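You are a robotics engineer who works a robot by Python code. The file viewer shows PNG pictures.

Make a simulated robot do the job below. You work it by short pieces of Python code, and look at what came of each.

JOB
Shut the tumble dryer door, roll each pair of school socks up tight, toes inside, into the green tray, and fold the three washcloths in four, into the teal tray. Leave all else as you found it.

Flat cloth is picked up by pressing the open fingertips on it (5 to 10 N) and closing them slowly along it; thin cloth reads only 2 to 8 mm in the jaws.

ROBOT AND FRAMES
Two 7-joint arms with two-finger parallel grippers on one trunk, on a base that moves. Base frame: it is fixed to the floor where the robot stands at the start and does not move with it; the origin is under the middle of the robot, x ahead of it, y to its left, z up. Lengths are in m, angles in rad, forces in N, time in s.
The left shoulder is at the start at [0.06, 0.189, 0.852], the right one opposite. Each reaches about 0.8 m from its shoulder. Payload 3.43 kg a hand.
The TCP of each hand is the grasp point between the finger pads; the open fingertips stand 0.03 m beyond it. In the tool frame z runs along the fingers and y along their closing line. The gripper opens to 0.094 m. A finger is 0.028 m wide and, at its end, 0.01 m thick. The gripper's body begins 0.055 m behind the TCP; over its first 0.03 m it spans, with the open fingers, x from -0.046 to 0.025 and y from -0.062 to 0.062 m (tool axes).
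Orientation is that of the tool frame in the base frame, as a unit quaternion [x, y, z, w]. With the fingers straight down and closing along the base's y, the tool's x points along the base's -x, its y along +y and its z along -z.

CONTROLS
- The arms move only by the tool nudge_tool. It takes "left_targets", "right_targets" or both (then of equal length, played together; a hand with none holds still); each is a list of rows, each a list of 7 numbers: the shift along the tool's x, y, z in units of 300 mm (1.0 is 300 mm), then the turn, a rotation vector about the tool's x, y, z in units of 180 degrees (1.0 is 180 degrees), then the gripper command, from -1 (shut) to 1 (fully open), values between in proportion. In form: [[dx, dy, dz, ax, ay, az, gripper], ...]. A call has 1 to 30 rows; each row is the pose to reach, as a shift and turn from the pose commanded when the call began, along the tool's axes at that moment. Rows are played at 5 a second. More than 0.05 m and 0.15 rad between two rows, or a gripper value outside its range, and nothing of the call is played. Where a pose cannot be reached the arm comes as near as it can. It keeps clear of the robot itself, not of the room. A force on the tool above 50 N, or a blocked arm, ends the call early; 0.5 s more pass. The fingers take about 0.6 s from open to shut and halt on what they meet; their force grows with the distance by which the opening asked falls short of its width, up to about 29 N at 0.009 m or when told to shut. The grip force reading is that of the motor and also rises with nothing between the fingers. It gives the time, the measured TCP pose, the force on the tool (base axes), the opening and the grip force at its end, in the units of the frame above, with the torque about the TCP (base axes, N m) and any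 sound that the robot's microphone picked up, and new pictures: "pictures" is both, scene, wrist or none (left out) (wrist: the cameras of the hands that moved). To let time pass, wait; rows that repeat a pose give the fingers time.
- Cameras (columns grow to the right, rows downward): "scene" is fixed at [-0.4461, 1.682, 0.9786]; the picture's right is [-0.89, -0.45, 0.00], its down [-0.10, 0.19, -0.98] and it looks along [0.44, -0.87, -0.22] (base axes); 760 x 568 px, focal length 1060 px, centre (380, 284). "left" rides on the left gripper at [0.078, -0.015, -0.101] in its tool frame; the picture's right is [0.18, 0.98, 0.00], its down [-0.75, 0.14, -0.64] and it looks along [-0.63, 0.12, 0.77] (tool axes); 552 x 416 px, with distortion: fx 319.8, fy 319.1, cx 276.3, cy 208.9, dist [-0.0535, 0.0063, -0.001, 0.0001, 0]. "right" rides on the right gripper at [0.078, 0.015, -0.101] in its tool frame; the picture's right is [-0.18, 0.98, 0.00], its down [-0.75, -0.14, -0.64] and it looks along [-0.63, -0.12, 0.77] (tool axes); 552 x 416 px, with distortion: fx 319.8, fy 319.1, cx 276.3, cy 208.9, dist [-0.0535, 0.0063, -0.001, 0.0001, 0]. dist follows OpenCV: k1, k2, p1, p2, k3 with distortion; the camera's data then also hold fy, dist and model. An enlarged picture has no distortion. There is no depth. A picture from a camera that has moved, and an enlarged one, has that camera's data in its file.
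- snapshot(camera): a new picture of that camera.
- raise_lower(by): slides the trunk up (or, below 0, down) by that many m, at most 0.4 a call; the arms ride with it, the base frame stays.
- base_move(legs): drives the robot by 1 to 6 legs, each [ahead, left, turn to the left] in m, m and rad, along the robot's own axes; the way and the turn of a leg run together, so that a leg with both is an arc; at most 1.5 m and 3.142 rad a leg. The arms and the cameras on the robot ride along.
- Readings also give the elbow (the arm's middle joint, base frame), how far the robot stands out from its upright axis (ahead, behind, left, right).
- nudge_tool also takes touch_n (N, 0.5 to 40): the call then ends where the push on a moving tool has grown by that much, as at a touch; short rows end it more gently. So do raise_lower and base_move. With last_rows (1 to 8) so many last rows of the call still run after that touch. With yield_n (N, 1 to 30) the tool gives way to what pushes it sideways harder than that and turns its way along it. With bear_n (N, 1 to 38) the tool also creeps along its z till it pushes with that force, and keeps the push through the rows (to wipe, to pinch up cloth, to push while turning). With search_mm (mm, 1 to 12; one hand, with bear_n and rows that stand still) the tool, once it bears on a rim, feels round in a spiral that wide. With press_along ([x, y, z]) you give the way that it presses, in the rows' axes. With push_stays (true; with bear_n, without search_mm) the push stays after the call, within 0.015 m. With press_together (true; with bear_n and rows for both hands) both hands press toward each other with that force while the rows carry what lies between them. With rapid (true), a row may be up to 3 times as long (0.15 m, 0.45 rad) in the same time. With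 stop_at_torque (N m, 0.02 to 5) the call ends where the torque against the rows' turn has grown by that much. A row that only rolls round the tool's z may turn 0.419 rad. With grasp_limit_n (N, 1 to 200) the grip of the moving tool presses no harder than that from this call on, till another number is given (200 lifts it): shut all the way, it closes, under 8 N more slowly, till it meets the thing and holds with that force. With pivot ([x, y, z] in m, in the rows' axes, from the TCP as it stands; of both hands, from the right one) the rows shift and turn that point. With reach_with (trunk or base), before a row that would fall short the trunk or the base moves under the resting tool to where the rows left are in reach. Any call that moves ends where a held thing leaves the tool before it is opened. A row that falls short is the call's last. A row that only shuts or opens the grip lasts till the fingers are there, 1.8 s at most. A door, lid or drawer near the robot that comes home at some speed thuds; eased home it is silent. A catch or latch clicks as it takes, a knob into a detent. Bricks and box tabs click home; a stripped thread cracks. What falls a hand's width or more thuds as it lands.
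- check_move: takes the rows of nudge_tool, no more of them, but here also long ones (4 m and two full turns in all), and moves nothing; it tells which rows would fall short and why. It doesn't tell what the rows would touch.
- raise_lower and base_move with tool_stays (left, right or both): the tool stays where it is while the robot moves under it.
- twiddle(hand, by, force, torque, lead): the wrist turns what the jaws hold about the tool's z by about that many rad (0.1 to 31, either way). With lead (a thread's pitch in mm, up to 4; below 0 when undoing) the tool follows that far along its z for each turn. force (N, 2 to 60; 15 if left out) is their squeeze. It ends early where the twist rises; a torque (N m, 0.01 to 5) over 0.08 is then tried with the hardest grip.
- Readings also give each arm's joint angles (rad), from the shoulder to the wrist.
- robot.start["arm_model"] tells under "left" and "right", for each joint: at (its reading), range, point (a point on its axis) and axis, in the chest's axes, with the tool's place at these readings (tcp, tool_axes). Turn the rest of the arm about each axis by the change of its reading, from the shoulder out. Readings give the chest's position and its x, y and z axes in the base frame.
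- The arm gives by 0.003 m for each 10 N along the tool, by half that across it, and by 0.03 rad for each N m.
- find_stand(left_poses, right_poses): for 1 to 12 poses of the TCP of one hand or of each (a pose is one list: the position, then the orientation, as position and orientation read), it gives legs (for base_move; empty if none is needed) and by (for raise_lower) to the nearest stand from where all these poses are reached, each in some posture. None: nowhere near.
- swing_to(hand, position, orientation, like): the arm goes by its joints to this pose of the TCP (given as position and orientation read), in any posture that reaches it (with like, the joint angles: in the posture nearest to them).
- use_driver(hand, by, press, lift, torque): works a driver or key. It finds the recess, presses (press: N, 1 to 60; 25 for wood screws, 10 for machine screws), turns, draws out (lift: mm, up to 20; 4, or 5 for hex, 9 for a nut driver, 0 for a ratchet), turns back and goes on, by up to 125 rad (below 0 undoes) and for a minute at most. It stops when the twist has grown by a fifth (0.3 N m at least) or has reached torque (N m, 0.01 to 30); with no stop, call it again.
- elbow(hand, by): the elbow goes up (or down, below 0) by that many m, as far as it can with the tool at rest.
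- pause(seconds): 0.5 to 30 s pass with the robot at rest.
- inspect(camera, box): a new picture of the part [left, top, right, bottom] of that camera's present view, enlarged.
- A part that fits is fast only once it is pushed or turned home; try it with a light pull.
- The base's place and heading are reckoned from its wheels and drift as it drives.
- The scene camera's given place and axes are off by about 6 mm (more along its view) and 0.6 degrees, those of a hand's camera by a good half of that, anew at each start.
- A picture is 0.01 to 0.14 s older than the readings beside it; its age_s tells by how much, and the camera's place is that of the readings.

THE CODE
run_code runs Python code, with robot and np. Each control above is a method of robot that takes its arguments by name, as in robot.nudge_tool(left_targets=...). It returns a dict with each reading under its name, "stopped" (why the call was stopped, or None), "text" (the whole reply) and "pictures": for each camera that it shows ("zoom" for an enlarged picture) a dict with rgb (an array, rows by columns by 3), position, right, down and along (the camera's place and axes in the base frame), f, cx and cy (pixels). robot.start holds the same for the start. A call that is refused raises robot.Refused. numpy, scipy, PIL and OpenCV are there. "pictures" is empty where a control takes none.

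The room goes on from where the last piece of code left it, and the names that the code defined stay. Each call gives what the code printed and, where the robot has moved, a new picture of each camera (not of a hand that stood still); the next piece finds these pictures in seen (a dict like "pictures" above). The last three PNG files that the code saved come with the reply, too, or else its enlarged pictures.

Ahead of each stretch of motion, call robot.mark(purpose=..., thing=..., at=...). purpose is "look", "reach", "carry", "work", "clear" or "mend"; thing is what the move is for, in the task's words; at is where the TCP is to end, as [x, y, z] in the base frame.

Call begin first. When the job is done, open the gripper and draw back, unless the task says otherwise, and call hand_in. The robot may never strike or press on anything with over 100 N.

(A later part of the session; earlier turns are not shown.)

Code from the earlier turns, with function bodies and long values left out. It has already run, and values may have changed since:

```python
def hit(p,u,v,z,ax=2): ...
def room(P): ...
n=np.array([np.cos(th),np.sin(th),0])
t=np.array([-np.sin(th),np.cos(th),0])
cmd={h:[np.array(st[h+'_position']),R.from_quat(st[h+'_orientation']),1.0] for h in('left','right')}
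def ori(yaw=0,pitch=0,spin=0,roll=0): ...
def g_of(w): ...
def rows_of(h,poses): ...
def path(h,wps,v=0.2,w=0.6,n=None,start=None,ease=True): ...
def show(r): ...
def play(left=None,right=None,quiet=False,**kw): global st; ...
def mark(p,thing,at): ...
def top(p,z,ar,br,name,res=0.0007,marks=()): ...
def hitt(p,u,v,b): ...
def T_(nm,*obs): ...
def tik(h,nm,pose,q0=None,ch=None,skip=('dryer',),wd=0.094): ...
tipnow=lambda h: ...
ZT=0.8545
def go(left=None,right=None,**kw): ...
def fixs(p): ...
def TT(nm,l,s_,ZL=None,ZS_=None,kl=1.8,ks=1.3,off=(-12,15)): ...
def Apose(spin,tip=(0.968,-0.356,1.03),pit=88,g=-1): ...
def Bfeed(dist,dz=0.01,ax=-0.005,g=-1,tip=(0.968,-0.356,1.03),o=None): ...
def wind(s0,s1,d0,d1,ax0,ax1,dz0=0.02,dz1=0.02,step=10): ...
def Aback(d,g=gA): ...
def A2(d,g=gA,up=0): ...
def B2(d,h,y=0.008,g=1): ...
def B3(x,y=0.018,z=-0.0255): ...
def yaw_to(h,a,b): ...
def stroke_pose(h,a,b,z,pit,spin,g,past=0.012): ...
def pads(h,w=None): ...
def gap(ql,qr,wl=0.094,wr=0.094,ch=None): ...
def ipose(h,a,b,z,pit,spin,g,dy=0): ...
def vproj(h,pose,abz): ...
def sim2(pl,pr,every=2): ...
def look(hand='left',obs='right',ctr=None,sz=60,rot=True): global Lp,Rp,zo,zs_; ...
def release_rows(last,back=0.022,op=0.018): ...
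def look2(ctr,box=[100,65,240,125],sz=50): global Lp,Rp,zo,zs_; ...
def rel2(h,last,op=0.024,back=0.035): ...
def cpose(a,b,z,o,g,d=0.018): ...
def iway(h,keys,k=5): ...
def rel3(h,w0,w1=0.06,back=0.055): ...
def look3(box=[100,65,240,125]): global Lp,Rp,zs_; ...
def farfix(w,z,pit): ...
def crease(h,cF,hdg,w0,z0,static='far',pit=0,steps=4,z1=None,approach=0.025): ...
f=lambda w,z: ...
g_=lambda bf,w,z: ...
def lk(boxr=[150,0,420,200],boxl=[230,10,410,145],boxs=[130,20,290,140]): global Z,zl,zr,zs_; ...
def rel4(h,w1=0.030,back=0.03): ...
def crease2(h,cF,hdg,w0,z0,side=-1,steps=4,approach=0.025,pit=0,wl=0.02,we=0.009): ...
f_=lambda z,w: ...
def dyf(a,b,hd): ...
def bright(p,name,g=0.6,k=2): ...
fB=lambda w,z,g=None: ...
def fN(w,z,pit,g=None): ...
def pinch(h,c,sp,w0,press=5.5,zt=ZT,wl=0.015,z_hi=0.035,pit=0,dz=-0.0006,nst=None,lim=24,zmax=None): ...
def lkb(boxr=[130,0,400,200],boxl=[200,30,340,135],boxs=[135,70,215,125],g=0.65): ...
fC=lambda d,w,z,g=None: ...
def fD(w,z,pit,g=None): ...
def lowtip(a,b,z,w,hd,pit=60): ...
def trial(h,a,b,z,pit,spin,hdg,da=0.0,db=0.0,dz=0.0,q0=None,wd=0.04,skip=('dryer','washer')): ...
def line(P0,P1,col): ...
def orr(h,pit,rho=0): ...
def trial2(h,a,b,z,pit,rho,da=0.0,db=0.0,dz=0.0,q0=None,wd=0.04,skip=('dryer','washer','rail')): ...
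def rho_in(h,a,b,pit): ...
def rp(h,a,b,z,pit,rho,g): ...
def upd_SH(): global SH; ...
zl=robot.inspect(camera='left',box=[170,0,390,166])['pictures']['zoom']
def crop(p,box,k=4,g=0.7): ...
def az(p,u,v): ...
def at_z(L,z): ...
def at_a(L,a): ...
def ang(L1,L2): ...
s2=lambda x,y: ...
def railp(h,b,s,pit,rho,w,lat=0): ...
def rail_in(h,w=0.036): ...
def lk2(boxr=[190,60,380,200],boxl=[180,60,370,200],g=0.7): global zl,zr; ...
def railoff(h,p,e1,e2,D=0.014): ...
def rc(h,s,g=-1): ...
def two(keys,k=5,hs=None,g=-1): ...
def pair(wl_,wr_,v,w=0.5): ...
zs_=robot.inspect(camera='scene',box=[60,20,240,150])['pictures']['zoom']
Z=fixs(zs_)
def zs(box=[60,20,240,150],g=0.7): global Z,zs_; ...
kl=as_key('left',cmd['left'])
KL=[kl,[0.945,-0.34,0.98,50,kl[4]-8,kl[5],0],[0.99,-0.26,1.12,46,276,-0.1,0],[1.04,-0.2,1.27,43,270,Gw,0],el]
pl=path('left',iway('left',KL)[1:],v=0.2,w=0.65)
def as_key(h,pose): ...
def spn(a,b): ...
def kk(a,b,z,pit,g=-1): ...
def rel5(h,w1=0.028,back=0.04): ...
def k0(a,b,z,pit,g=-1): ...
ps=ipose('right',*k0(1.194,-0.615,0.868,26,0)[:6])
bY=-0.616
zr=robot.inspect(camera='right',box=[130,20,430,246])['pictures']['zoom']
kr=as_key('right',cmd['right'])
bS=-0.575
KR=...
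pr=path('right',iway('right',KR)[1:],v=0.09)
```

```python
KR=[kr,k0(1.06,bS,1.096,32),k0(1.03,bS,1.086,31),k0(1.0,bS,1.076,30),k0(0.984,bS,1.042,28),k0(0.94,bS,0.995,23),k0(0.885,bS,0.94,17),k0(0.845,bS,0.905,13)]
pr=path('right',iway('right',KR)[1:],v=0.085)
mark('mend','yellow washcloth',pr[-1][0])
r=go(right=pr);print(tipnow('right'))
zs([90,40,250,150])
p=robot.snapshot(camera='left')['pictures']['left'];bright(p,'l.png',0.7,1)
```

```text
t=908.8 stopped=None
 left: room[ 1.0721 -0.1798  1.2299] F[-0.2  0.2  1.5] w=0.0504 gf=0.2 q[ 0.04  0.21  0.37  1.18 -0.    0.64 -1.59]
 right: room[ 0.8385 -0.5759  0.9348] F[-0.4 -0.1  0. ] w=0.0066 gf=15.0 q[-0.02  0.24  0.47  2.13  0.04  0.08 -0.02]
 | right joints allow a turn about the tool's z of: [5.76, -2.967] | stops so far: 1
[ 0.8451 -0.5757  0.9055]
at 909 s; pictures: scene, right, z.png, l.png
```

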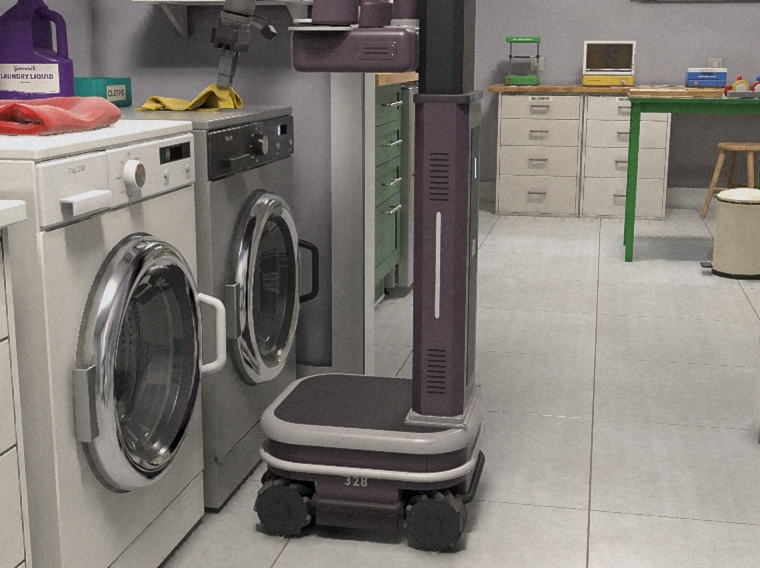

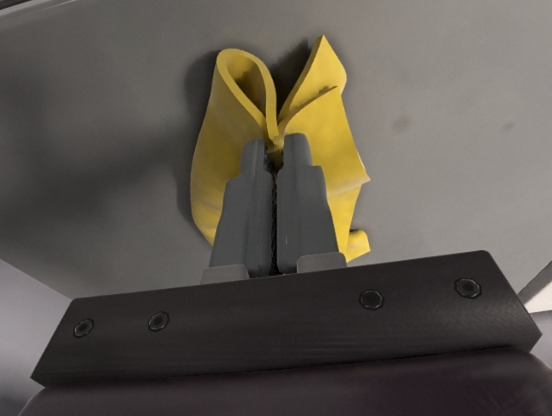

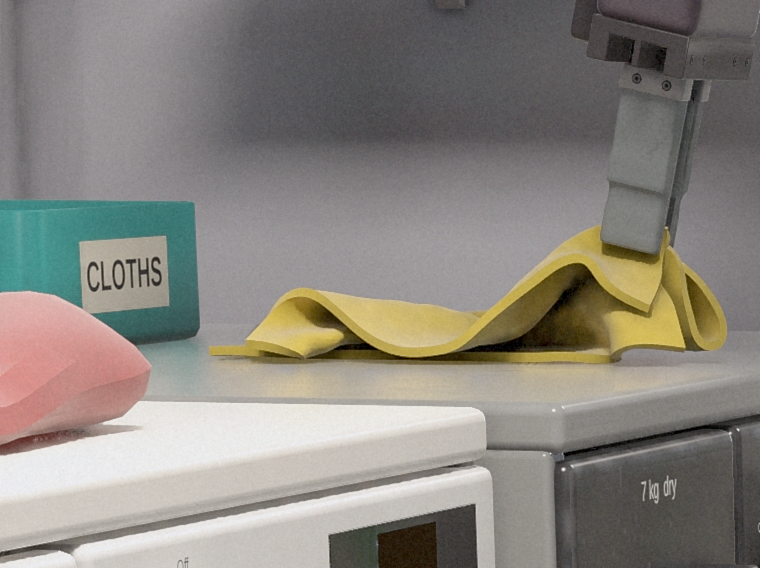

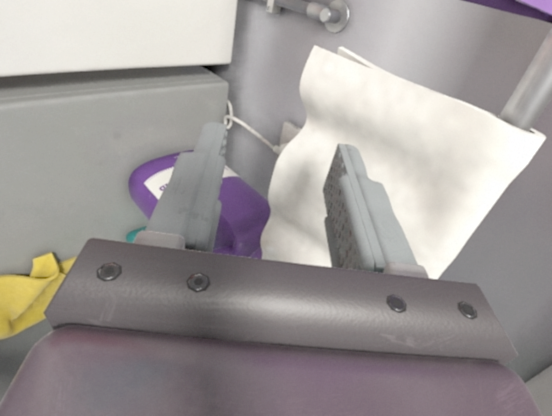

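```python
kr=as_key('right',cmd['right']);G=g_of(0.06)
pr=[ipose('right',*k0(0.84,bS,0.90,13,g_of(0.02))[:6]),ipose('right',*k0(0.838,bS,0.899,13,g_of(0.04))[:6]),ipose('right',*k0(0.838,bS,0.90,13,G)[:6])]
pr+=path('right',iway('right',[k0(0.838,bS,0.90,13,G),k0(0.842,bS,0.93,8,G),k0(0.855,bS,0.985,0,g_of(0.08))])[1:],v=0.12,start=pr[-1])
mark('mend','yellow washcloth',pr[-1][0])
r=go(right=pr,grasp_limit_n=200);print(tipnow('right'))
p=robot.snapshot(camera='right')['pictures']['right'];top(p,ZT+0.008,(0.76,1.12),(-0.76,-0.40),'t.png',0.0004);bright(p,'r.png',0.7,2)
zs([110,70,270,150])
```

```text
t=910.8 stopped=None
 left: room[ 1.0721 -0.1798  1.2299] F[0.2 0.3 1.6] w=0.0504 gf=0.1 q[ 0.04  0.18  0.44  1.14 -0.    0.64 -1.59]
 right: room[ 0.8554 -0.5761  1.0157] F[-0.2  0.1  0.5] w=0.0798 gf=0.0 q[-0.02  0.28  0.19  2.    0.    0.67  0.01]
 | right joints allow a turn about the tool's z of: [2.967, -2.967] | stops so far: 1
[ 0.8553 -0.576   0.9857]
at 911 s; pictures: scene, right, t.png, r.png, z.png
```

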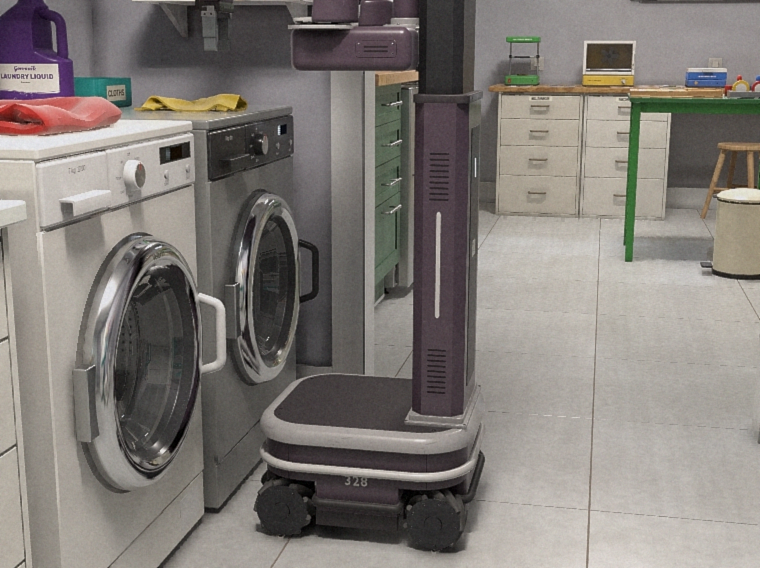

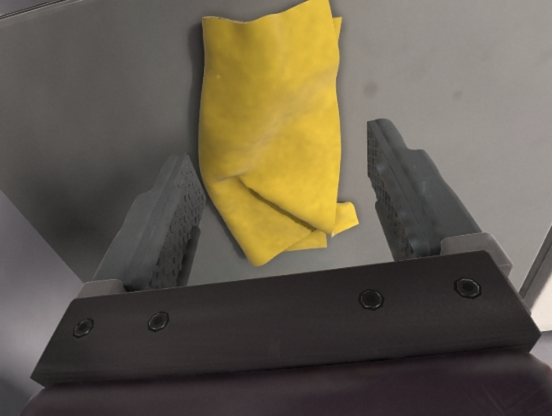

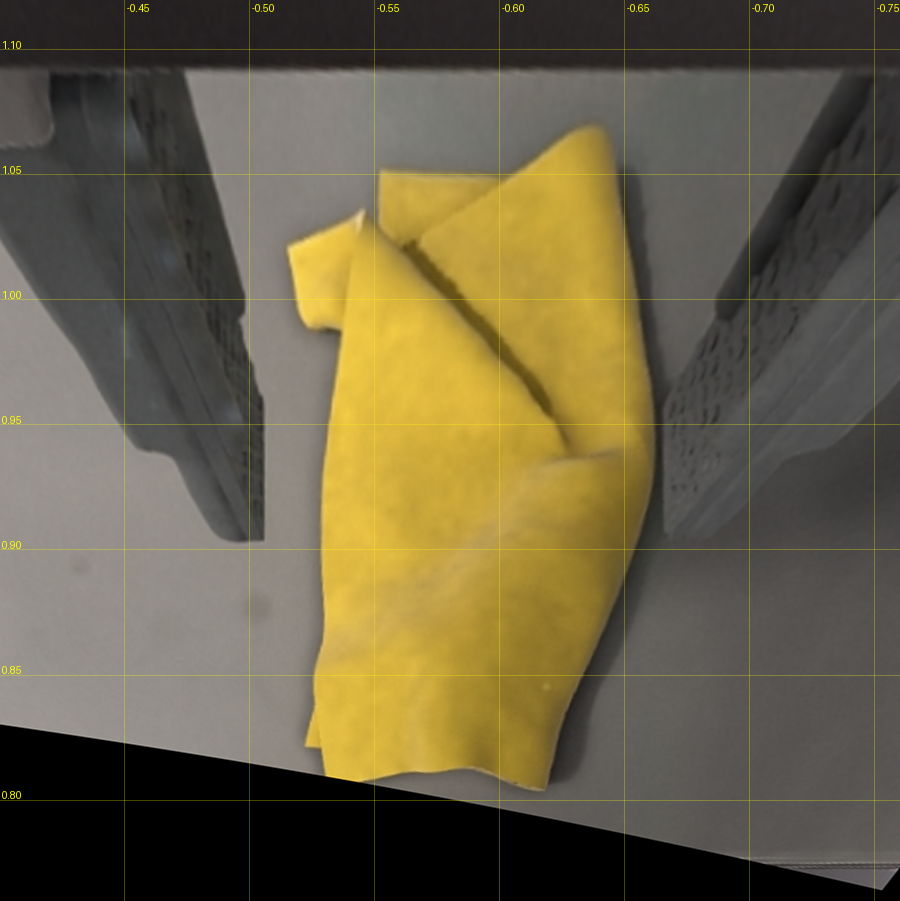

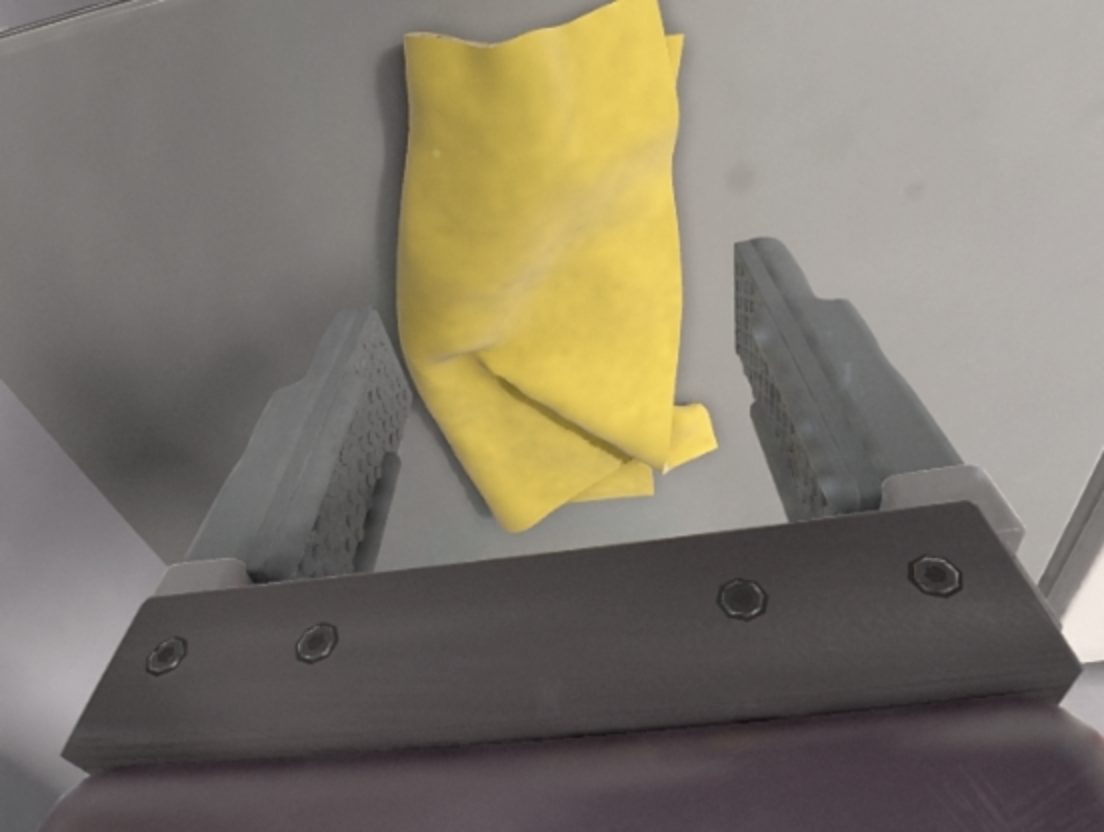

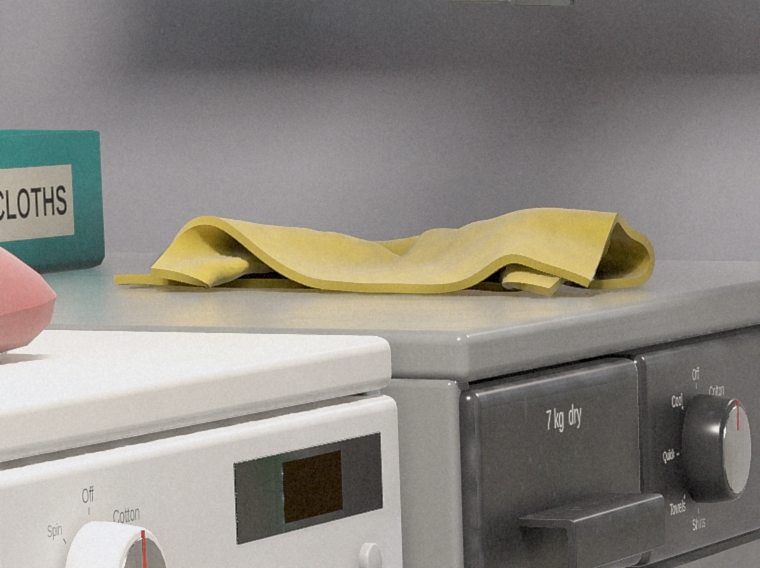

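```python
PY=p
zr=robot.inspect(camera='right',box=[230,160,380,273])['pictures']['zoom'];bright(zr,'zr.png',0.9,2);ZRa=zr
zs([130,88,185,122]);bright(zs_,'z.png',0.8,2);Za=Z
zs([195,86,255,122]);bright(zs_,'z2.png',0.8,2);Zb=Z;bright(Za,'z.png',0.8,2)
```

```text
at 911 s; pictures: zr.png, z2.png, z.png
```

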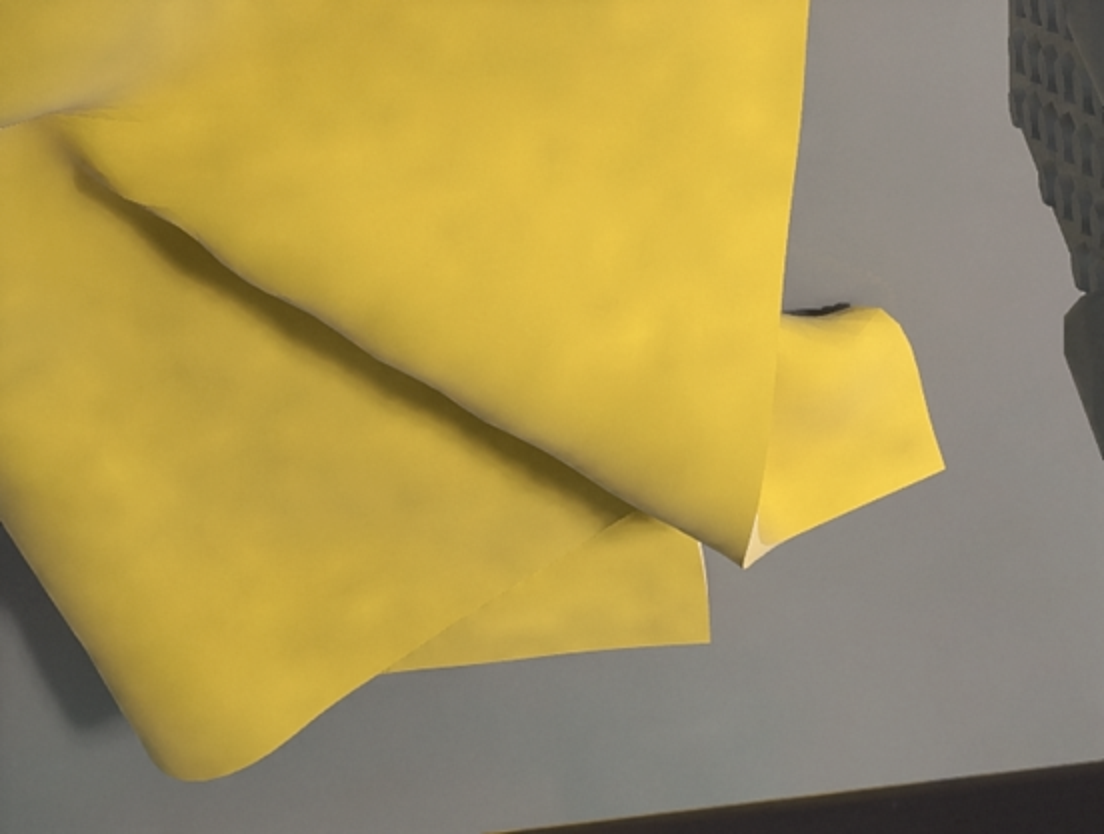

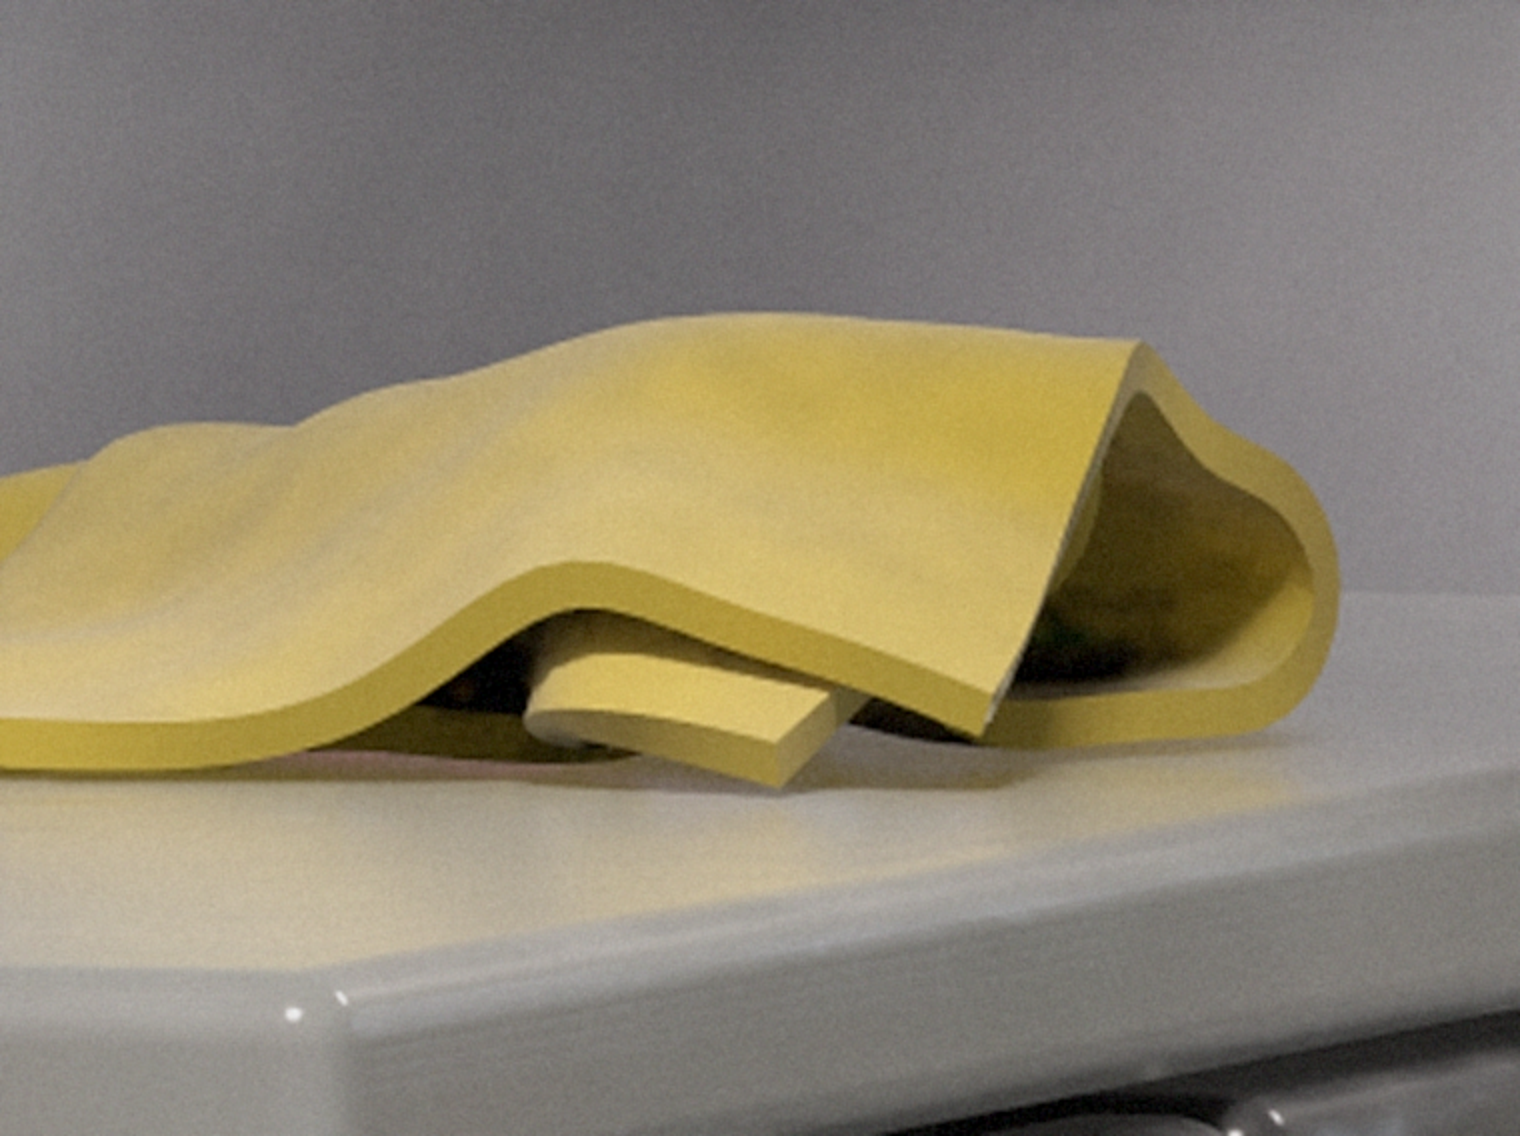

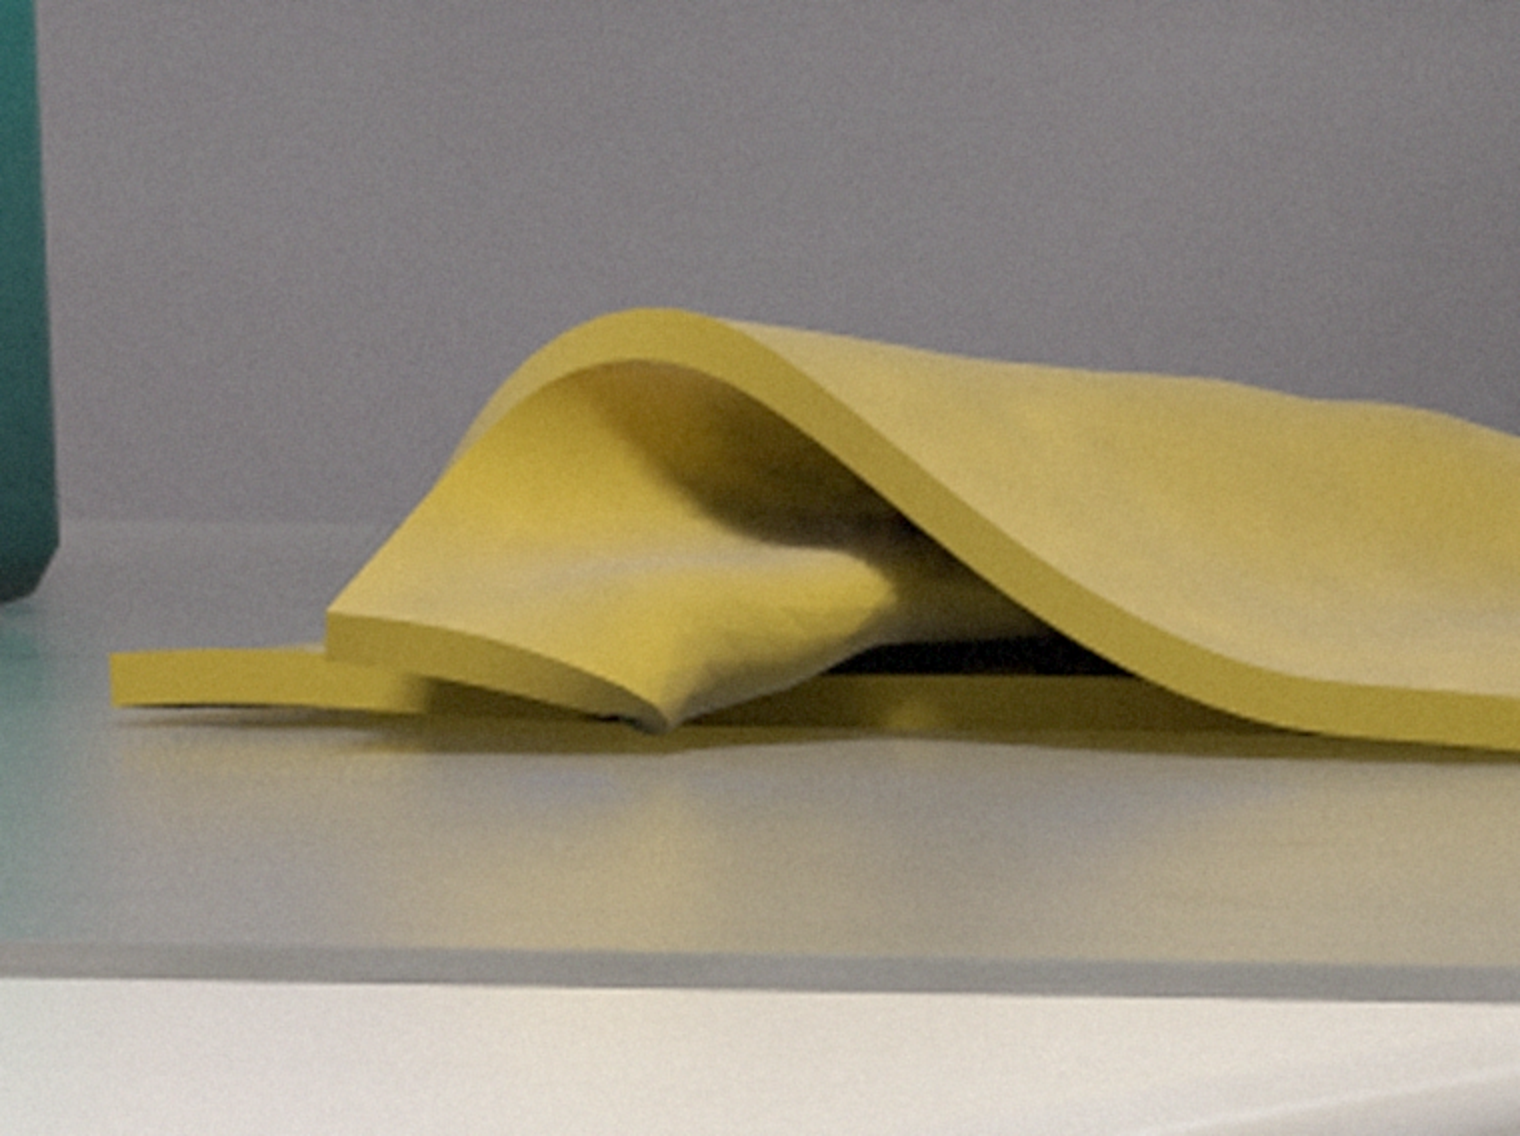

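```python
T_('corner C',(ZRa,*s2(944,468)),(Za,*s2(330,612)))
T_('corner D',(ZRa,*s2(709,642)),(Za,*s2(112,655)))
T_('arch apex',(ZRa,*s2(752,545)),(Za,*s2(650,310)))
T_('arch apex2',(ZRa,*s2(745,566)),(Za,*s2(600,325)))
T_('corner B',(PY,341.5,17.5),(Zb,*s2(778,742)))
for u_ in(262,272,282): T_('ridge',(PY,u_,float(np.interp(u_,[246,262,272,282,300],[22,16,13,11,6]))),(Zb,*s2(1140,343)))
T_('tube near',(PY,202.5,17),(Zb,*s2(1338,590)))
for b_ in(-0.53,-0.54): print('A',room(hitt(Zb,*s2(995,695),b_)))
for e in((640,512),(500,430),(330,325),(150,207)):
    print('ridge line',[np.round(room(hit(ZRa,*s2(*e),z_)),3) for z_ in(0.875,0.882)])
top(PY,0.888,(0.76,1.12),(-0.76,-0.40),'t.png',0.0004)
```

```text
corner C [ 1.0165 -0.5157  0.8673] [0.0005 0.0005]
corner D [ 1.0522 -0.5518  0.8619] [0.0006 0.0006]
arch apex [ 1.0015 -0.5459  0.8912] [0.0015 0.0015]
arch apex2 [ 1.0065 -0.5471  0.8899] [0.0016 0.0016]
corner B [ 0.8219 -0.5216  0.8591] [0.001 0.001]
ridge [ 0.8063 -0.5749  0.8917] [0.0013 0.0013]
ridge [ 0.805  -0.5687  0.892 ] [0.0021 0.0021]
ridge [ 0.804  -0.5628  0.8923] [0.0031 0.0031]
tube near [ 0.8023 -0.6163  0.8681] [0.0013 0.0013]
A [ 0.8038 -0.53    0.8628]
A [ 0.8072 -0.54    0.8622]
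ridge line [array([ 1.01 , -0.56 ,  0.875]), array([ 1.004, -0.56 ,  0.882])]
ridge line [array([ 0.991, -0.577,  0.875]), array([ 0.985, -0.576,  0.882])]
ridge line [array([ 0.969, -0.597,  0.875]), array([ 0.963, -0.596,  0.882])]
ridge line [array([ 0.945, -0.616,  0.875]), array([ 0.941, -0.614,  0.882])]
at 911 s; pictures: t.png
```

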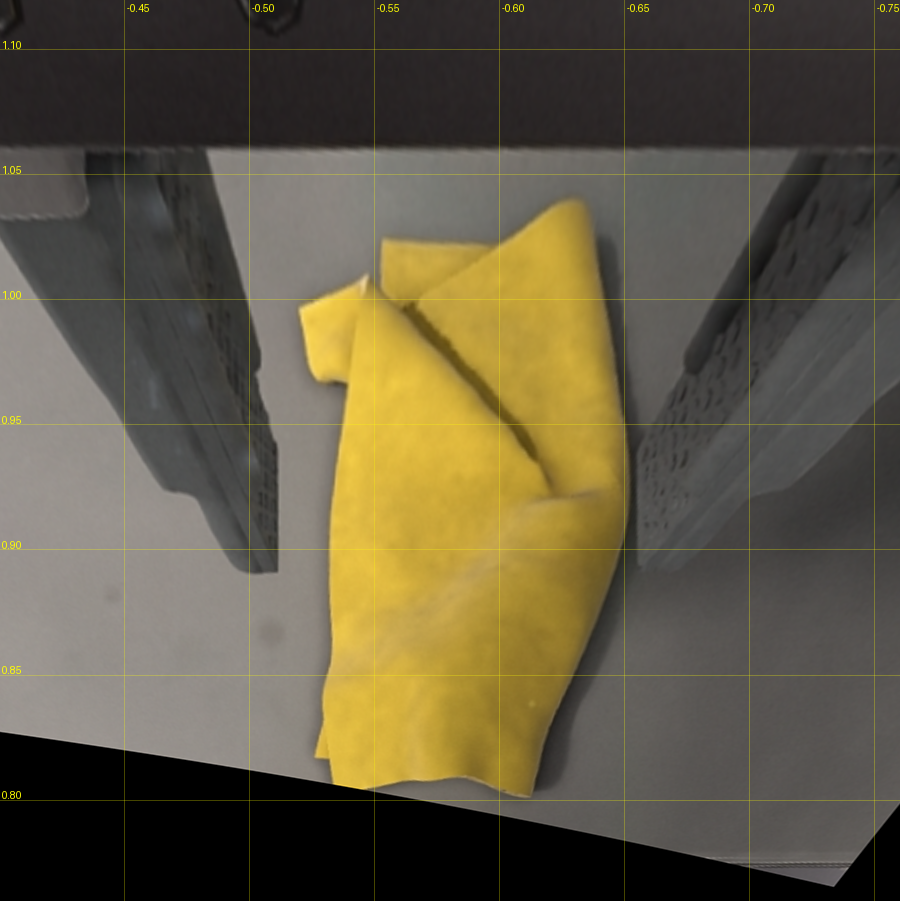

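```python
def kl_(a,b,z,pit,hdg,spin,g): return [a,b,z,pit,spin,g,hdg-yaw_to('left',a,b)]
kl=as_key('left',cmd['left']);kl[4]%=360;kr=as_key('right',cmd['right']);print(np.round(kl,2),np.round(kr,2))
Gl=g_of(0.052);Gr=g_of(0.046)
KL=[kl,kl_(1.04,-0.26,1.14,36,-22,250,Gl),kl_(1.005,-0.39,1.03,28,-58,212,Gl),kl_(0.997,-0.50,0.955,28,-86,184,Gl),kl_(0.997,-0.535,0.915,28,-90,180,Gl)]
KR=[kr,k0(0.835,-0.575,0.95,0,g_of(0.06)),k0(0.821,-0.5745,0.915,0,Gr)]
pl=path('left',iway('left',KL)[1:],v=0.16,w=0.6);pr=path('right',iway('right',KR)[1:],n=10)
pr=[tuple(cmd['right'])]*(len(pl)-10)+pr
sim2(pl,pr,2)
ps=ipose('left',*kl_(0.997,-0.553,0.878,28,-90,180,Gl)[:6],dy=kl_(0.997,-0.553,0.878,28,-90,180,Gl)[6]);tik('left','pick',ps,[-0.4,1.2,0,0.9,0.9,0.9,-1])
```

```text
code336:2: RuntimeWarning: invalid value encountered in arccos
  o=pose[1];tp=room(pose[0]+o.apply([0,0,0.03]));zv=o.apply([0,0,1]);pit=np.degrees(np.arccos(-zv[2]));y=yaw_to(h,*tp[:2])
Traceback (most recent call last):
  File "code355", line 2, in <module>
    kl=as_key('left',cmd['left']);kl[4]%=360;kr=as_key('right',cmd['right']);print(np.round(kl,2),np.round(kr,2))
                                                ~~~~~~^^^^^^^^^^^^^^^^^^^^^^
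  File "code336", line 5, in as_key
    sp=-np.degrees((ori(hdg,pit,0).inv()*o).as_rotvec()[2])
                    ~~~^^^^^^^^^^^
  File "code5", line 10, in ori
    return R.from_euler('z',np.radians(yaw)+th)*R.from_euler('x',np.radians(roll))*R.from_euler('y',-np.radians(pitch))*R.from_euler('z',np.radians(spin))*DOWN
           ~~~~~~~~~~~~~~~~~~~~~~~~~~~~~~~~~~~~~~~~~~~~~~~~~~~~~~~~~~~~~~~~~~~~~~~^~~~~~~~~~~~~~~~~~~~~~~~~~~~~~~~~~~~~
ValueError: Found zero norm quaternions in `quat`.
at 911 s; pictures: none, as the robot has not moved
```

```python
def as_key(h,pose):
    o=pose[1];tp=room(pose[0]+o.apply([0,0,0.03]));zv=o.apply([0,0,1]);pit=np.degrees(np.arccos(np.clip(-zv[2],-1,1)));y=yaw_to(h,*tp[:2])
    hdg=np.degrees(np.arctan2(zv@t,zv@n))
    if pit<5: hdg=y;pit=0.0
    sp=-np.degrees((ori(hdg,pit,0).inv()*o).as_rotvec()[2])
    return [*tp,pit,sp,pose[2],hdg-y]
def kp(h,k_): return ipose(h,*k_[:6],dy=k_[6])
kl=as_key('left',cmd['left']);kl[4]%=360;kr=as_key('right',cmd['right']);print(np.round(kl,2),np.round(kr,2))
Gl=g_of(0.052);Gr=g_of(0.046)
KL=[kl,kl_(1.04,-0.26,1.14,36,-22,250,Gl),kl_(1.005,-0.39,1.03,28,-58,212,Gl),kl_(0.997,-0.50,0.955,28,-86,184,Gl),kl_(0.997,-0.535,0.915,28,-90,180,Gl)]
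KR=[kr,k0(0.835,-0.575,0.95,0,g_of(0.06)),k0(0.821,-0.5745,0.915,0,Gr)]
pl=path('left',iway('left',KL)[1:],v=0.16,w=0.6);pr=path('right',iway('right',KR)[1:],n=10)
pr=[tuple(cmd['right'])]*(len(pl)-10)+pr
sim2(pl,pr,2)
tik('left','pick',kp('left',kl_(0.997,-0.553,0.878,28,-90,180,Gl)),[-0.4,1.2,0,0.9,0.9,0.9,-1])
```

```text
[  1.09  -0.18   1.21  42.24 268.25   0.06   0.22] [ 0.86 -0.57  0.98  0.   -1.42  0.7   0.  ]
0 [ 0.04  0.16  0.45  1.17  0.05  0.63 -1.7 ] 0.0 [-0.02  0.29  0.19  2.    0.    0.66  0.02] 0.0 (0.258, 'up1', 'up1') {'rail': (0.003, 'fing'), 'bar': (0.037, 'fing')} {}
2 [ 0.03  0.12  0.49  1.23  0.15  0.62 -1.91] 0.0 [-0.02  0.29  0.19  2.    0.    0.66  0.02] 0.0 (0.258, 'up1', 'up1') {'rail': (0.017, 'fing')} {}
4 [ 0.02  0.09  0.52  1.26  0.24  0.62 -2.14] 0.0 [-0.02  0.29  0.19  2.    0.    0.66  0.02] 0.0 (0.258, 'up1', 'up1') {'rail': (0.03, 'fing')} {}
6 [ 0.01  0.08  0.56  1.28  0.32  0.62 -2.37] 0.0 [-0.02  0.29  0.19  2.    0.    0.66  0.02] 0.0 (0.258, 'up1', 'up1') {'rail': (0.044, 'fing')} {}
8 [-0.02  0.07  0.6   1.29  0.4   0.64 -2.62] 0.0 [-0.02  0.29  0.19  2.    0.    0.66  0.02] 0.0 (0.247, 'body', 'body') {} {}
10 [-0.05  0.09  0.64  1.27  0.44  0.66 -2.87] 0.0 [-0.02  0.29  0.19  2.    0.    0.66  0.02] 0.0 (0.214, 'body', 'body') {} {}
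12 [-0.09 -0.08  1.19  0.74  0.39  0.85 -3.  ] 0.0 [-0.02  0.29  0.19  2.    0.    0.66  0.02] 0.0 (0.182, 'body', 'body') {} {}
14 [-0.2  -0.09  1.5   0.34  0.26  0.96 -3.  ] 0.031 [-0.02  0.29  0.19  2.    0.    0.66  0.02] 0.0 (0.134, 'body', 'body') {} {}
16 [-0.33 -0.05  1.58  0.21  0.14  0.96 -3.  ] 0.071 [-0.02  0.29  0.19  2.    0.    0.66  0.02] 0.0 (0.082, 'body', 'body') {} {}
18 [-0.46  0.02  1.65  0.08  0.02  0.96 -3.  ] 0.112 [-0.02  0.29  0.19  2.    0.    0.66  0.02] 0.0 (0.039, 'body', 'body') {} {}
20 [-0.48  0.63 -0.05  1.97 -0.39  0.02 -3.  ] 0.124 [-0.02  0.29  0.2   2.01 -0.    0.64  0.02] 0.0 (0.043, 'body', 'body') {} {}
22 [-0.3   0.93 -0.31  1.63 -2.5  -0.72 -1.2 ] 0.0 [-0.02  0.29  0.23  2.04 -0.    0.59  0.02] 0.0 (0.075, 'fing', 'body') {} {}
24 [-0.33  1.   -0.31  1.55 -2.5  -0.77 -1.35] 0.0 [-0.02  0.3   0.26  2.07 -0.    0.52  0.03] 0.0 (0.071, 'fing', 'body') {} {}
26 [-0.36  1.07 -0.32  1.47 -2.51 -0.8  -1.47] 0.0 [-0.02  0.31  0.29  2.09 -0.    0.45  0.03] 0.0 (0.069, 'fing', 'body') {} {}
28 [-0.41  1.17 -0.31  1.36 -2.51 -0.81 -1.54] 0.0 [-0.03  0.33  0.31  2.1  -0.    0.4   0.03] 0.0 (0.068, 'fing', 'body') {} {}
29 [-0.43  1.22 -0.31  1.31 -2.51 -0.81 -1.56] 0.0 [-0.03  0.34  0.32  2.1  -0.    0.38  0.03] 0.0 (0.069, 'body', 'body') {} {}
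pick [-0.46  1.22 -0.09  1.12  0.64  0.78  1.59] 0.0 {}
at 911 s; pictures: none, as the robot has not moved
```

```python
KL=[kl,kl_(1.04,-0.26,1.14,36,-22,300,Gl),kl_(1.005,-0.39,1.03,28,-58,335,Gl),kl_(0.997,-0.50,0.955,28,-86,357,Gl),kl_(0.997,-0.535,0.915,28,-90,360,Gl)]
pl=path('left',iway('left',KL)[1:],v=0.16,w=0.6);pr=path('right',iway('right',KR)[1:],n=10)
pr=[tuple(cmd['right'])]*(len(pl)-10)+pr
sim2(pl,pr,2)
tik('left','pick',kp('left',kl_(0.997,-0.553,0.878,28,-90,0,Gl)),[-0.4,1.2,0,0.9,0.6,0.8,-1.5])
```

```text
0 [ 0.04  0.15  0.46  1.19  0.07  0.63 -1.6 ] 0.0 [-0.02  0.29  0.19  2.    0.    0.66  0.02] 0.0 (0.258, 'up1', 'up1') {'rail': (0.006, 'fing'), 'bar': (0.041, 'fing')} {}
2 [ 0.02  0.1   0.51  1.27  0.23  0.61 -1.64] 0.0 [-0.02  0.29  0.19  2.    0.    0.66  0.02] 0.0 (0.258, 'up1', 'up1') {'rail': (0.025, 'fing')} {}
4 [-0.01  0.09  0.56  1.32  0.38  0.63 -1.67] 0.0 [-0.02  0.29  0.19  2.    0.    0.66  0.02] 0.0 (0.239, 'body', 'body') {'rail': (0.04, 'fing')} {}
6 [-0.08  0.15  0.58  1.31  0.47  0.67 -1.65] 0.0 [-0.02  0.29  0.19  2.    0.    0.66  0.02] 0.0 (0.191, 'body', 'body') {} {}
8 [-0.17  0.27  0.59  1.26  0.52  0.71 -1.61] 0.0 [-0.02  0.29  0.21  2.02 -0.    0.62  0.02] 0.0 (0.142, 'body', 'body') {} {}
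10 [-0.26  0.42  0.57  1.16  0.57  0.75 -1.6 ] 0.0 [-0.02  0.29  0.24  2.05 -0.    0.56  0.02] 0.0 (0.1, 'body', 'body') {} {}
12 [-0.33  0.61  0.52  1.03  0.59  0.83 -1.57] 0.0 [-0.02  0.3   0.27  2.08 -0.    0.48  0.03] 0.0 (0.074, 'body', 'body') {} {}
14 [-0.39  0.77  0.46  0.91  0.59  0.87 -1.53] 0.0 [-0.03  0.32  0.3   2.1  -0.    0.42  0.03] 0.0 (0.065, 'body', 'body') {} {}
16 [-0.43  0.9   0.43  0.82  0.59  0.88 -1.5 ] 0.0 [-0.03  0.34  0.32  2.1  -0.    0.38  0.03] 0.0 (0.065, 'body', 'body') {} {}
pick [-0.46  1.15  0.06  1.02  0.64  0.79 -1.55] 0.0002 {}
at 911 s; pictures: none, as the robot has not moved
```

```python
mark('mend','yellow washcloth',pl[-1][0])
r=go(left=pl,right=pr);print(tipnow('left'),tipnow('right'))
lk2([130,0,430,226],[130,0,430,226],0.8)
```

```text
t=915.3 stopped=None
 left: room[ 0.997  -0.5206  0.941 ] F[-0.2  0.   0.6] w=0.0504 gf=0.1 q[-0.43  0.88  0.44  0.84  0.59  0.86 -1.51]
 right: room[ 0.821  -0.5756  0.9451] F[-0.2  0.1  0.7] w=0.0459 gf=0.1 q[-0.02  0.33  0.33  2.1   0.01  0.39  0.01]
 | left joints allow a turn about the tool's z of: [1.571, -4.538] | right joints allow a turn about the tool's z of: [2.967, -2.967] | stops so far: 1
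[ 0.9971 -0.5346  0.9145] [ 0.8208 -0.5755  0.9151]
at 915 s; pictures: scene, right, left, zr.png, zl.png
```

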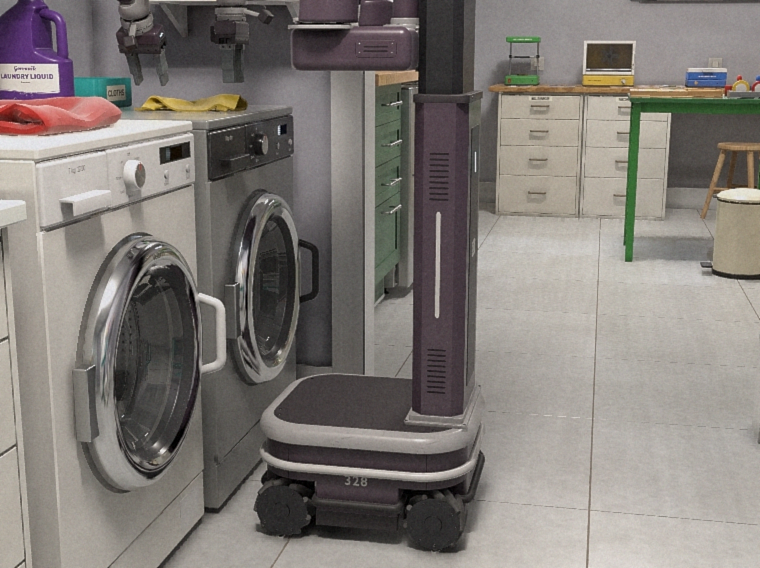

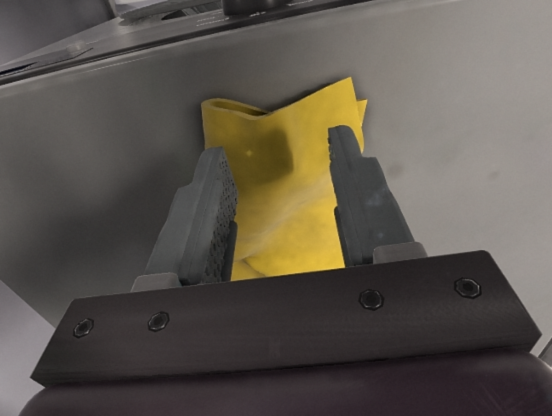

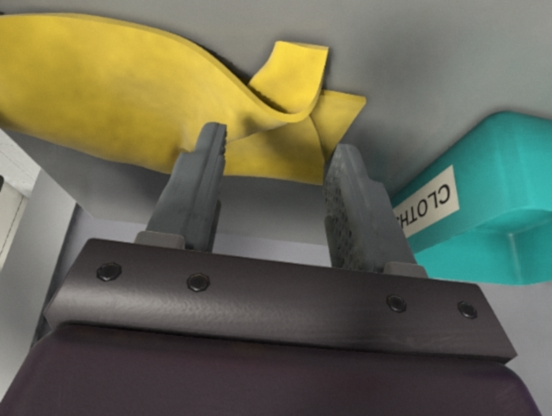

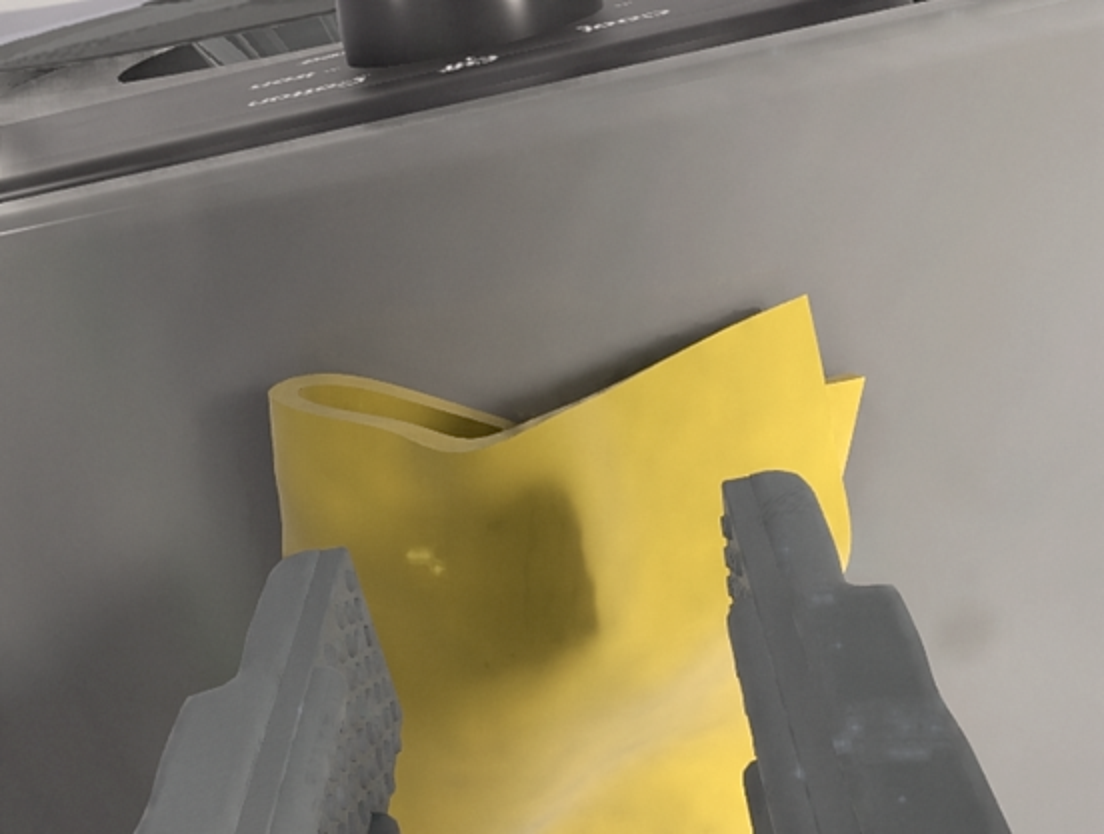

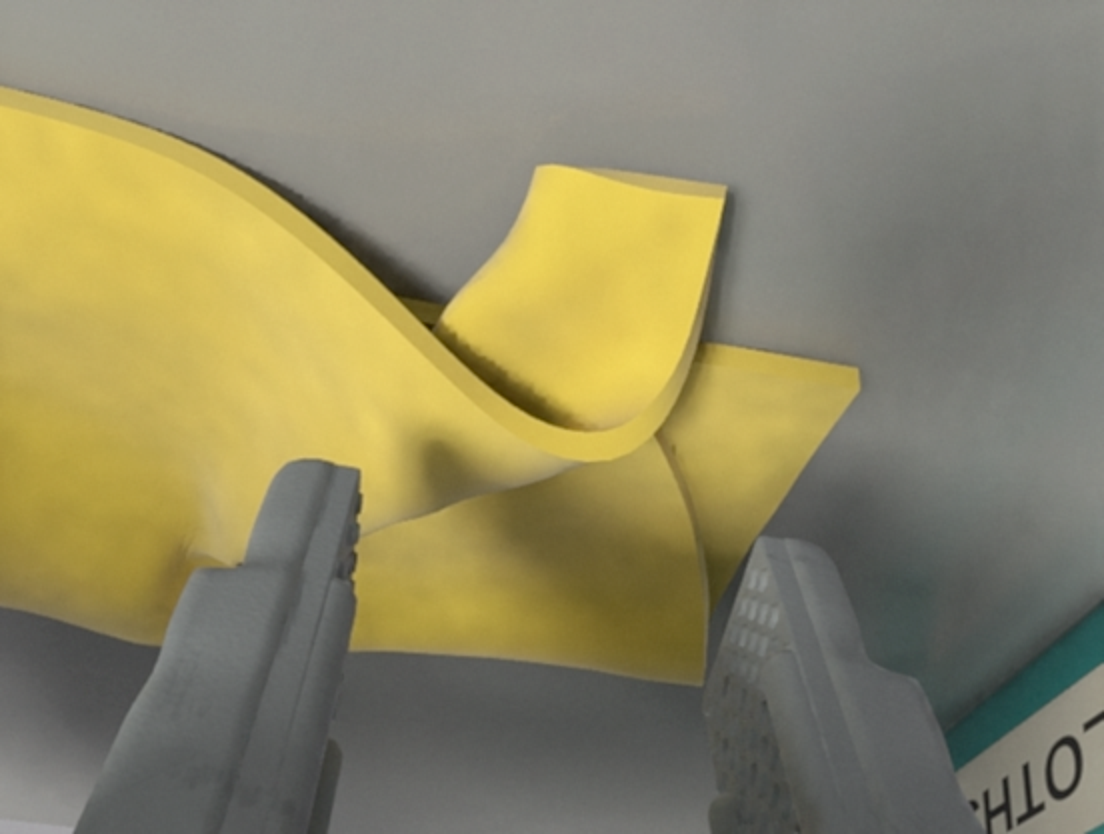

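```python
T_('arch L',(zl,*s2(600,458)),(Za,*s2(650,310)));T_('C L',(zl,*s2(724,197)),(Za,*s2(330,612)));T_('ridge R',(zr,*s2(468,450)),(Zb,*s2(1140,343)))
kL=kl_(0.999,-0.553,0.879,28,-90,0,Gl);kR=k0(0.821,-0.575,0.874,0,Gr)
pl=path('left',[kp('left',kL)],v=0.06);pr=path('right',[kp('right',kR)],n=len(pl))
for w in(0.036,0.026,0.017):
    pl.append((pl[-1][0],pl[-1][1],g_of(w+0.002)));pr.append((pr[-1][0],pr[-1][1],g_of(w)))
mark('mend','yellow washcloth',pl[-1][0])
r=go(left=pl,right=pr,quiet=True)
r=play(left=[(pl[-1][0],pl[-1][1],-1)]*2,right=[(pr[-1][0],pr[-1][1],-1)]*2,grasp_limit_n=20)
lk2([130,0,430,226],[130,0,430,226],0.8)
```

```text
arch L [ 1.0017 -0.5406  0.8892] [0.0035 0.0035]
C L [ 1.0134 -0.5096  0.8673] [0. 0.]
ridge R [ 0.8079 -0.5821  0.8915] [0.0006 0.0006]
t=928.5 stopped=None
 left: room[ 0.9992 -0.5388  0.9048] F[-0.3  0.1  0.6] w=0.0039 gf=18.1 q[-0.46  1.01  0.4   0.75  0.59  0.85 -1.49]
 right: room[ 0.8207 -0.5756  0.9041] F[-0.7  0.3  0.5] w=0.0105 gf=18.0 q[-0.02  0.43  0.39  2.06  0.01  0.26  0.01]
 | left joints allow a turn about the tool's z of: [1.571, -4.538] | right joints allow a turn about the tool's z of: [2.967, -2.967] | stops so far: 1
at 929 s; pictures: scene, right, left, zr.png, zl.png
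```

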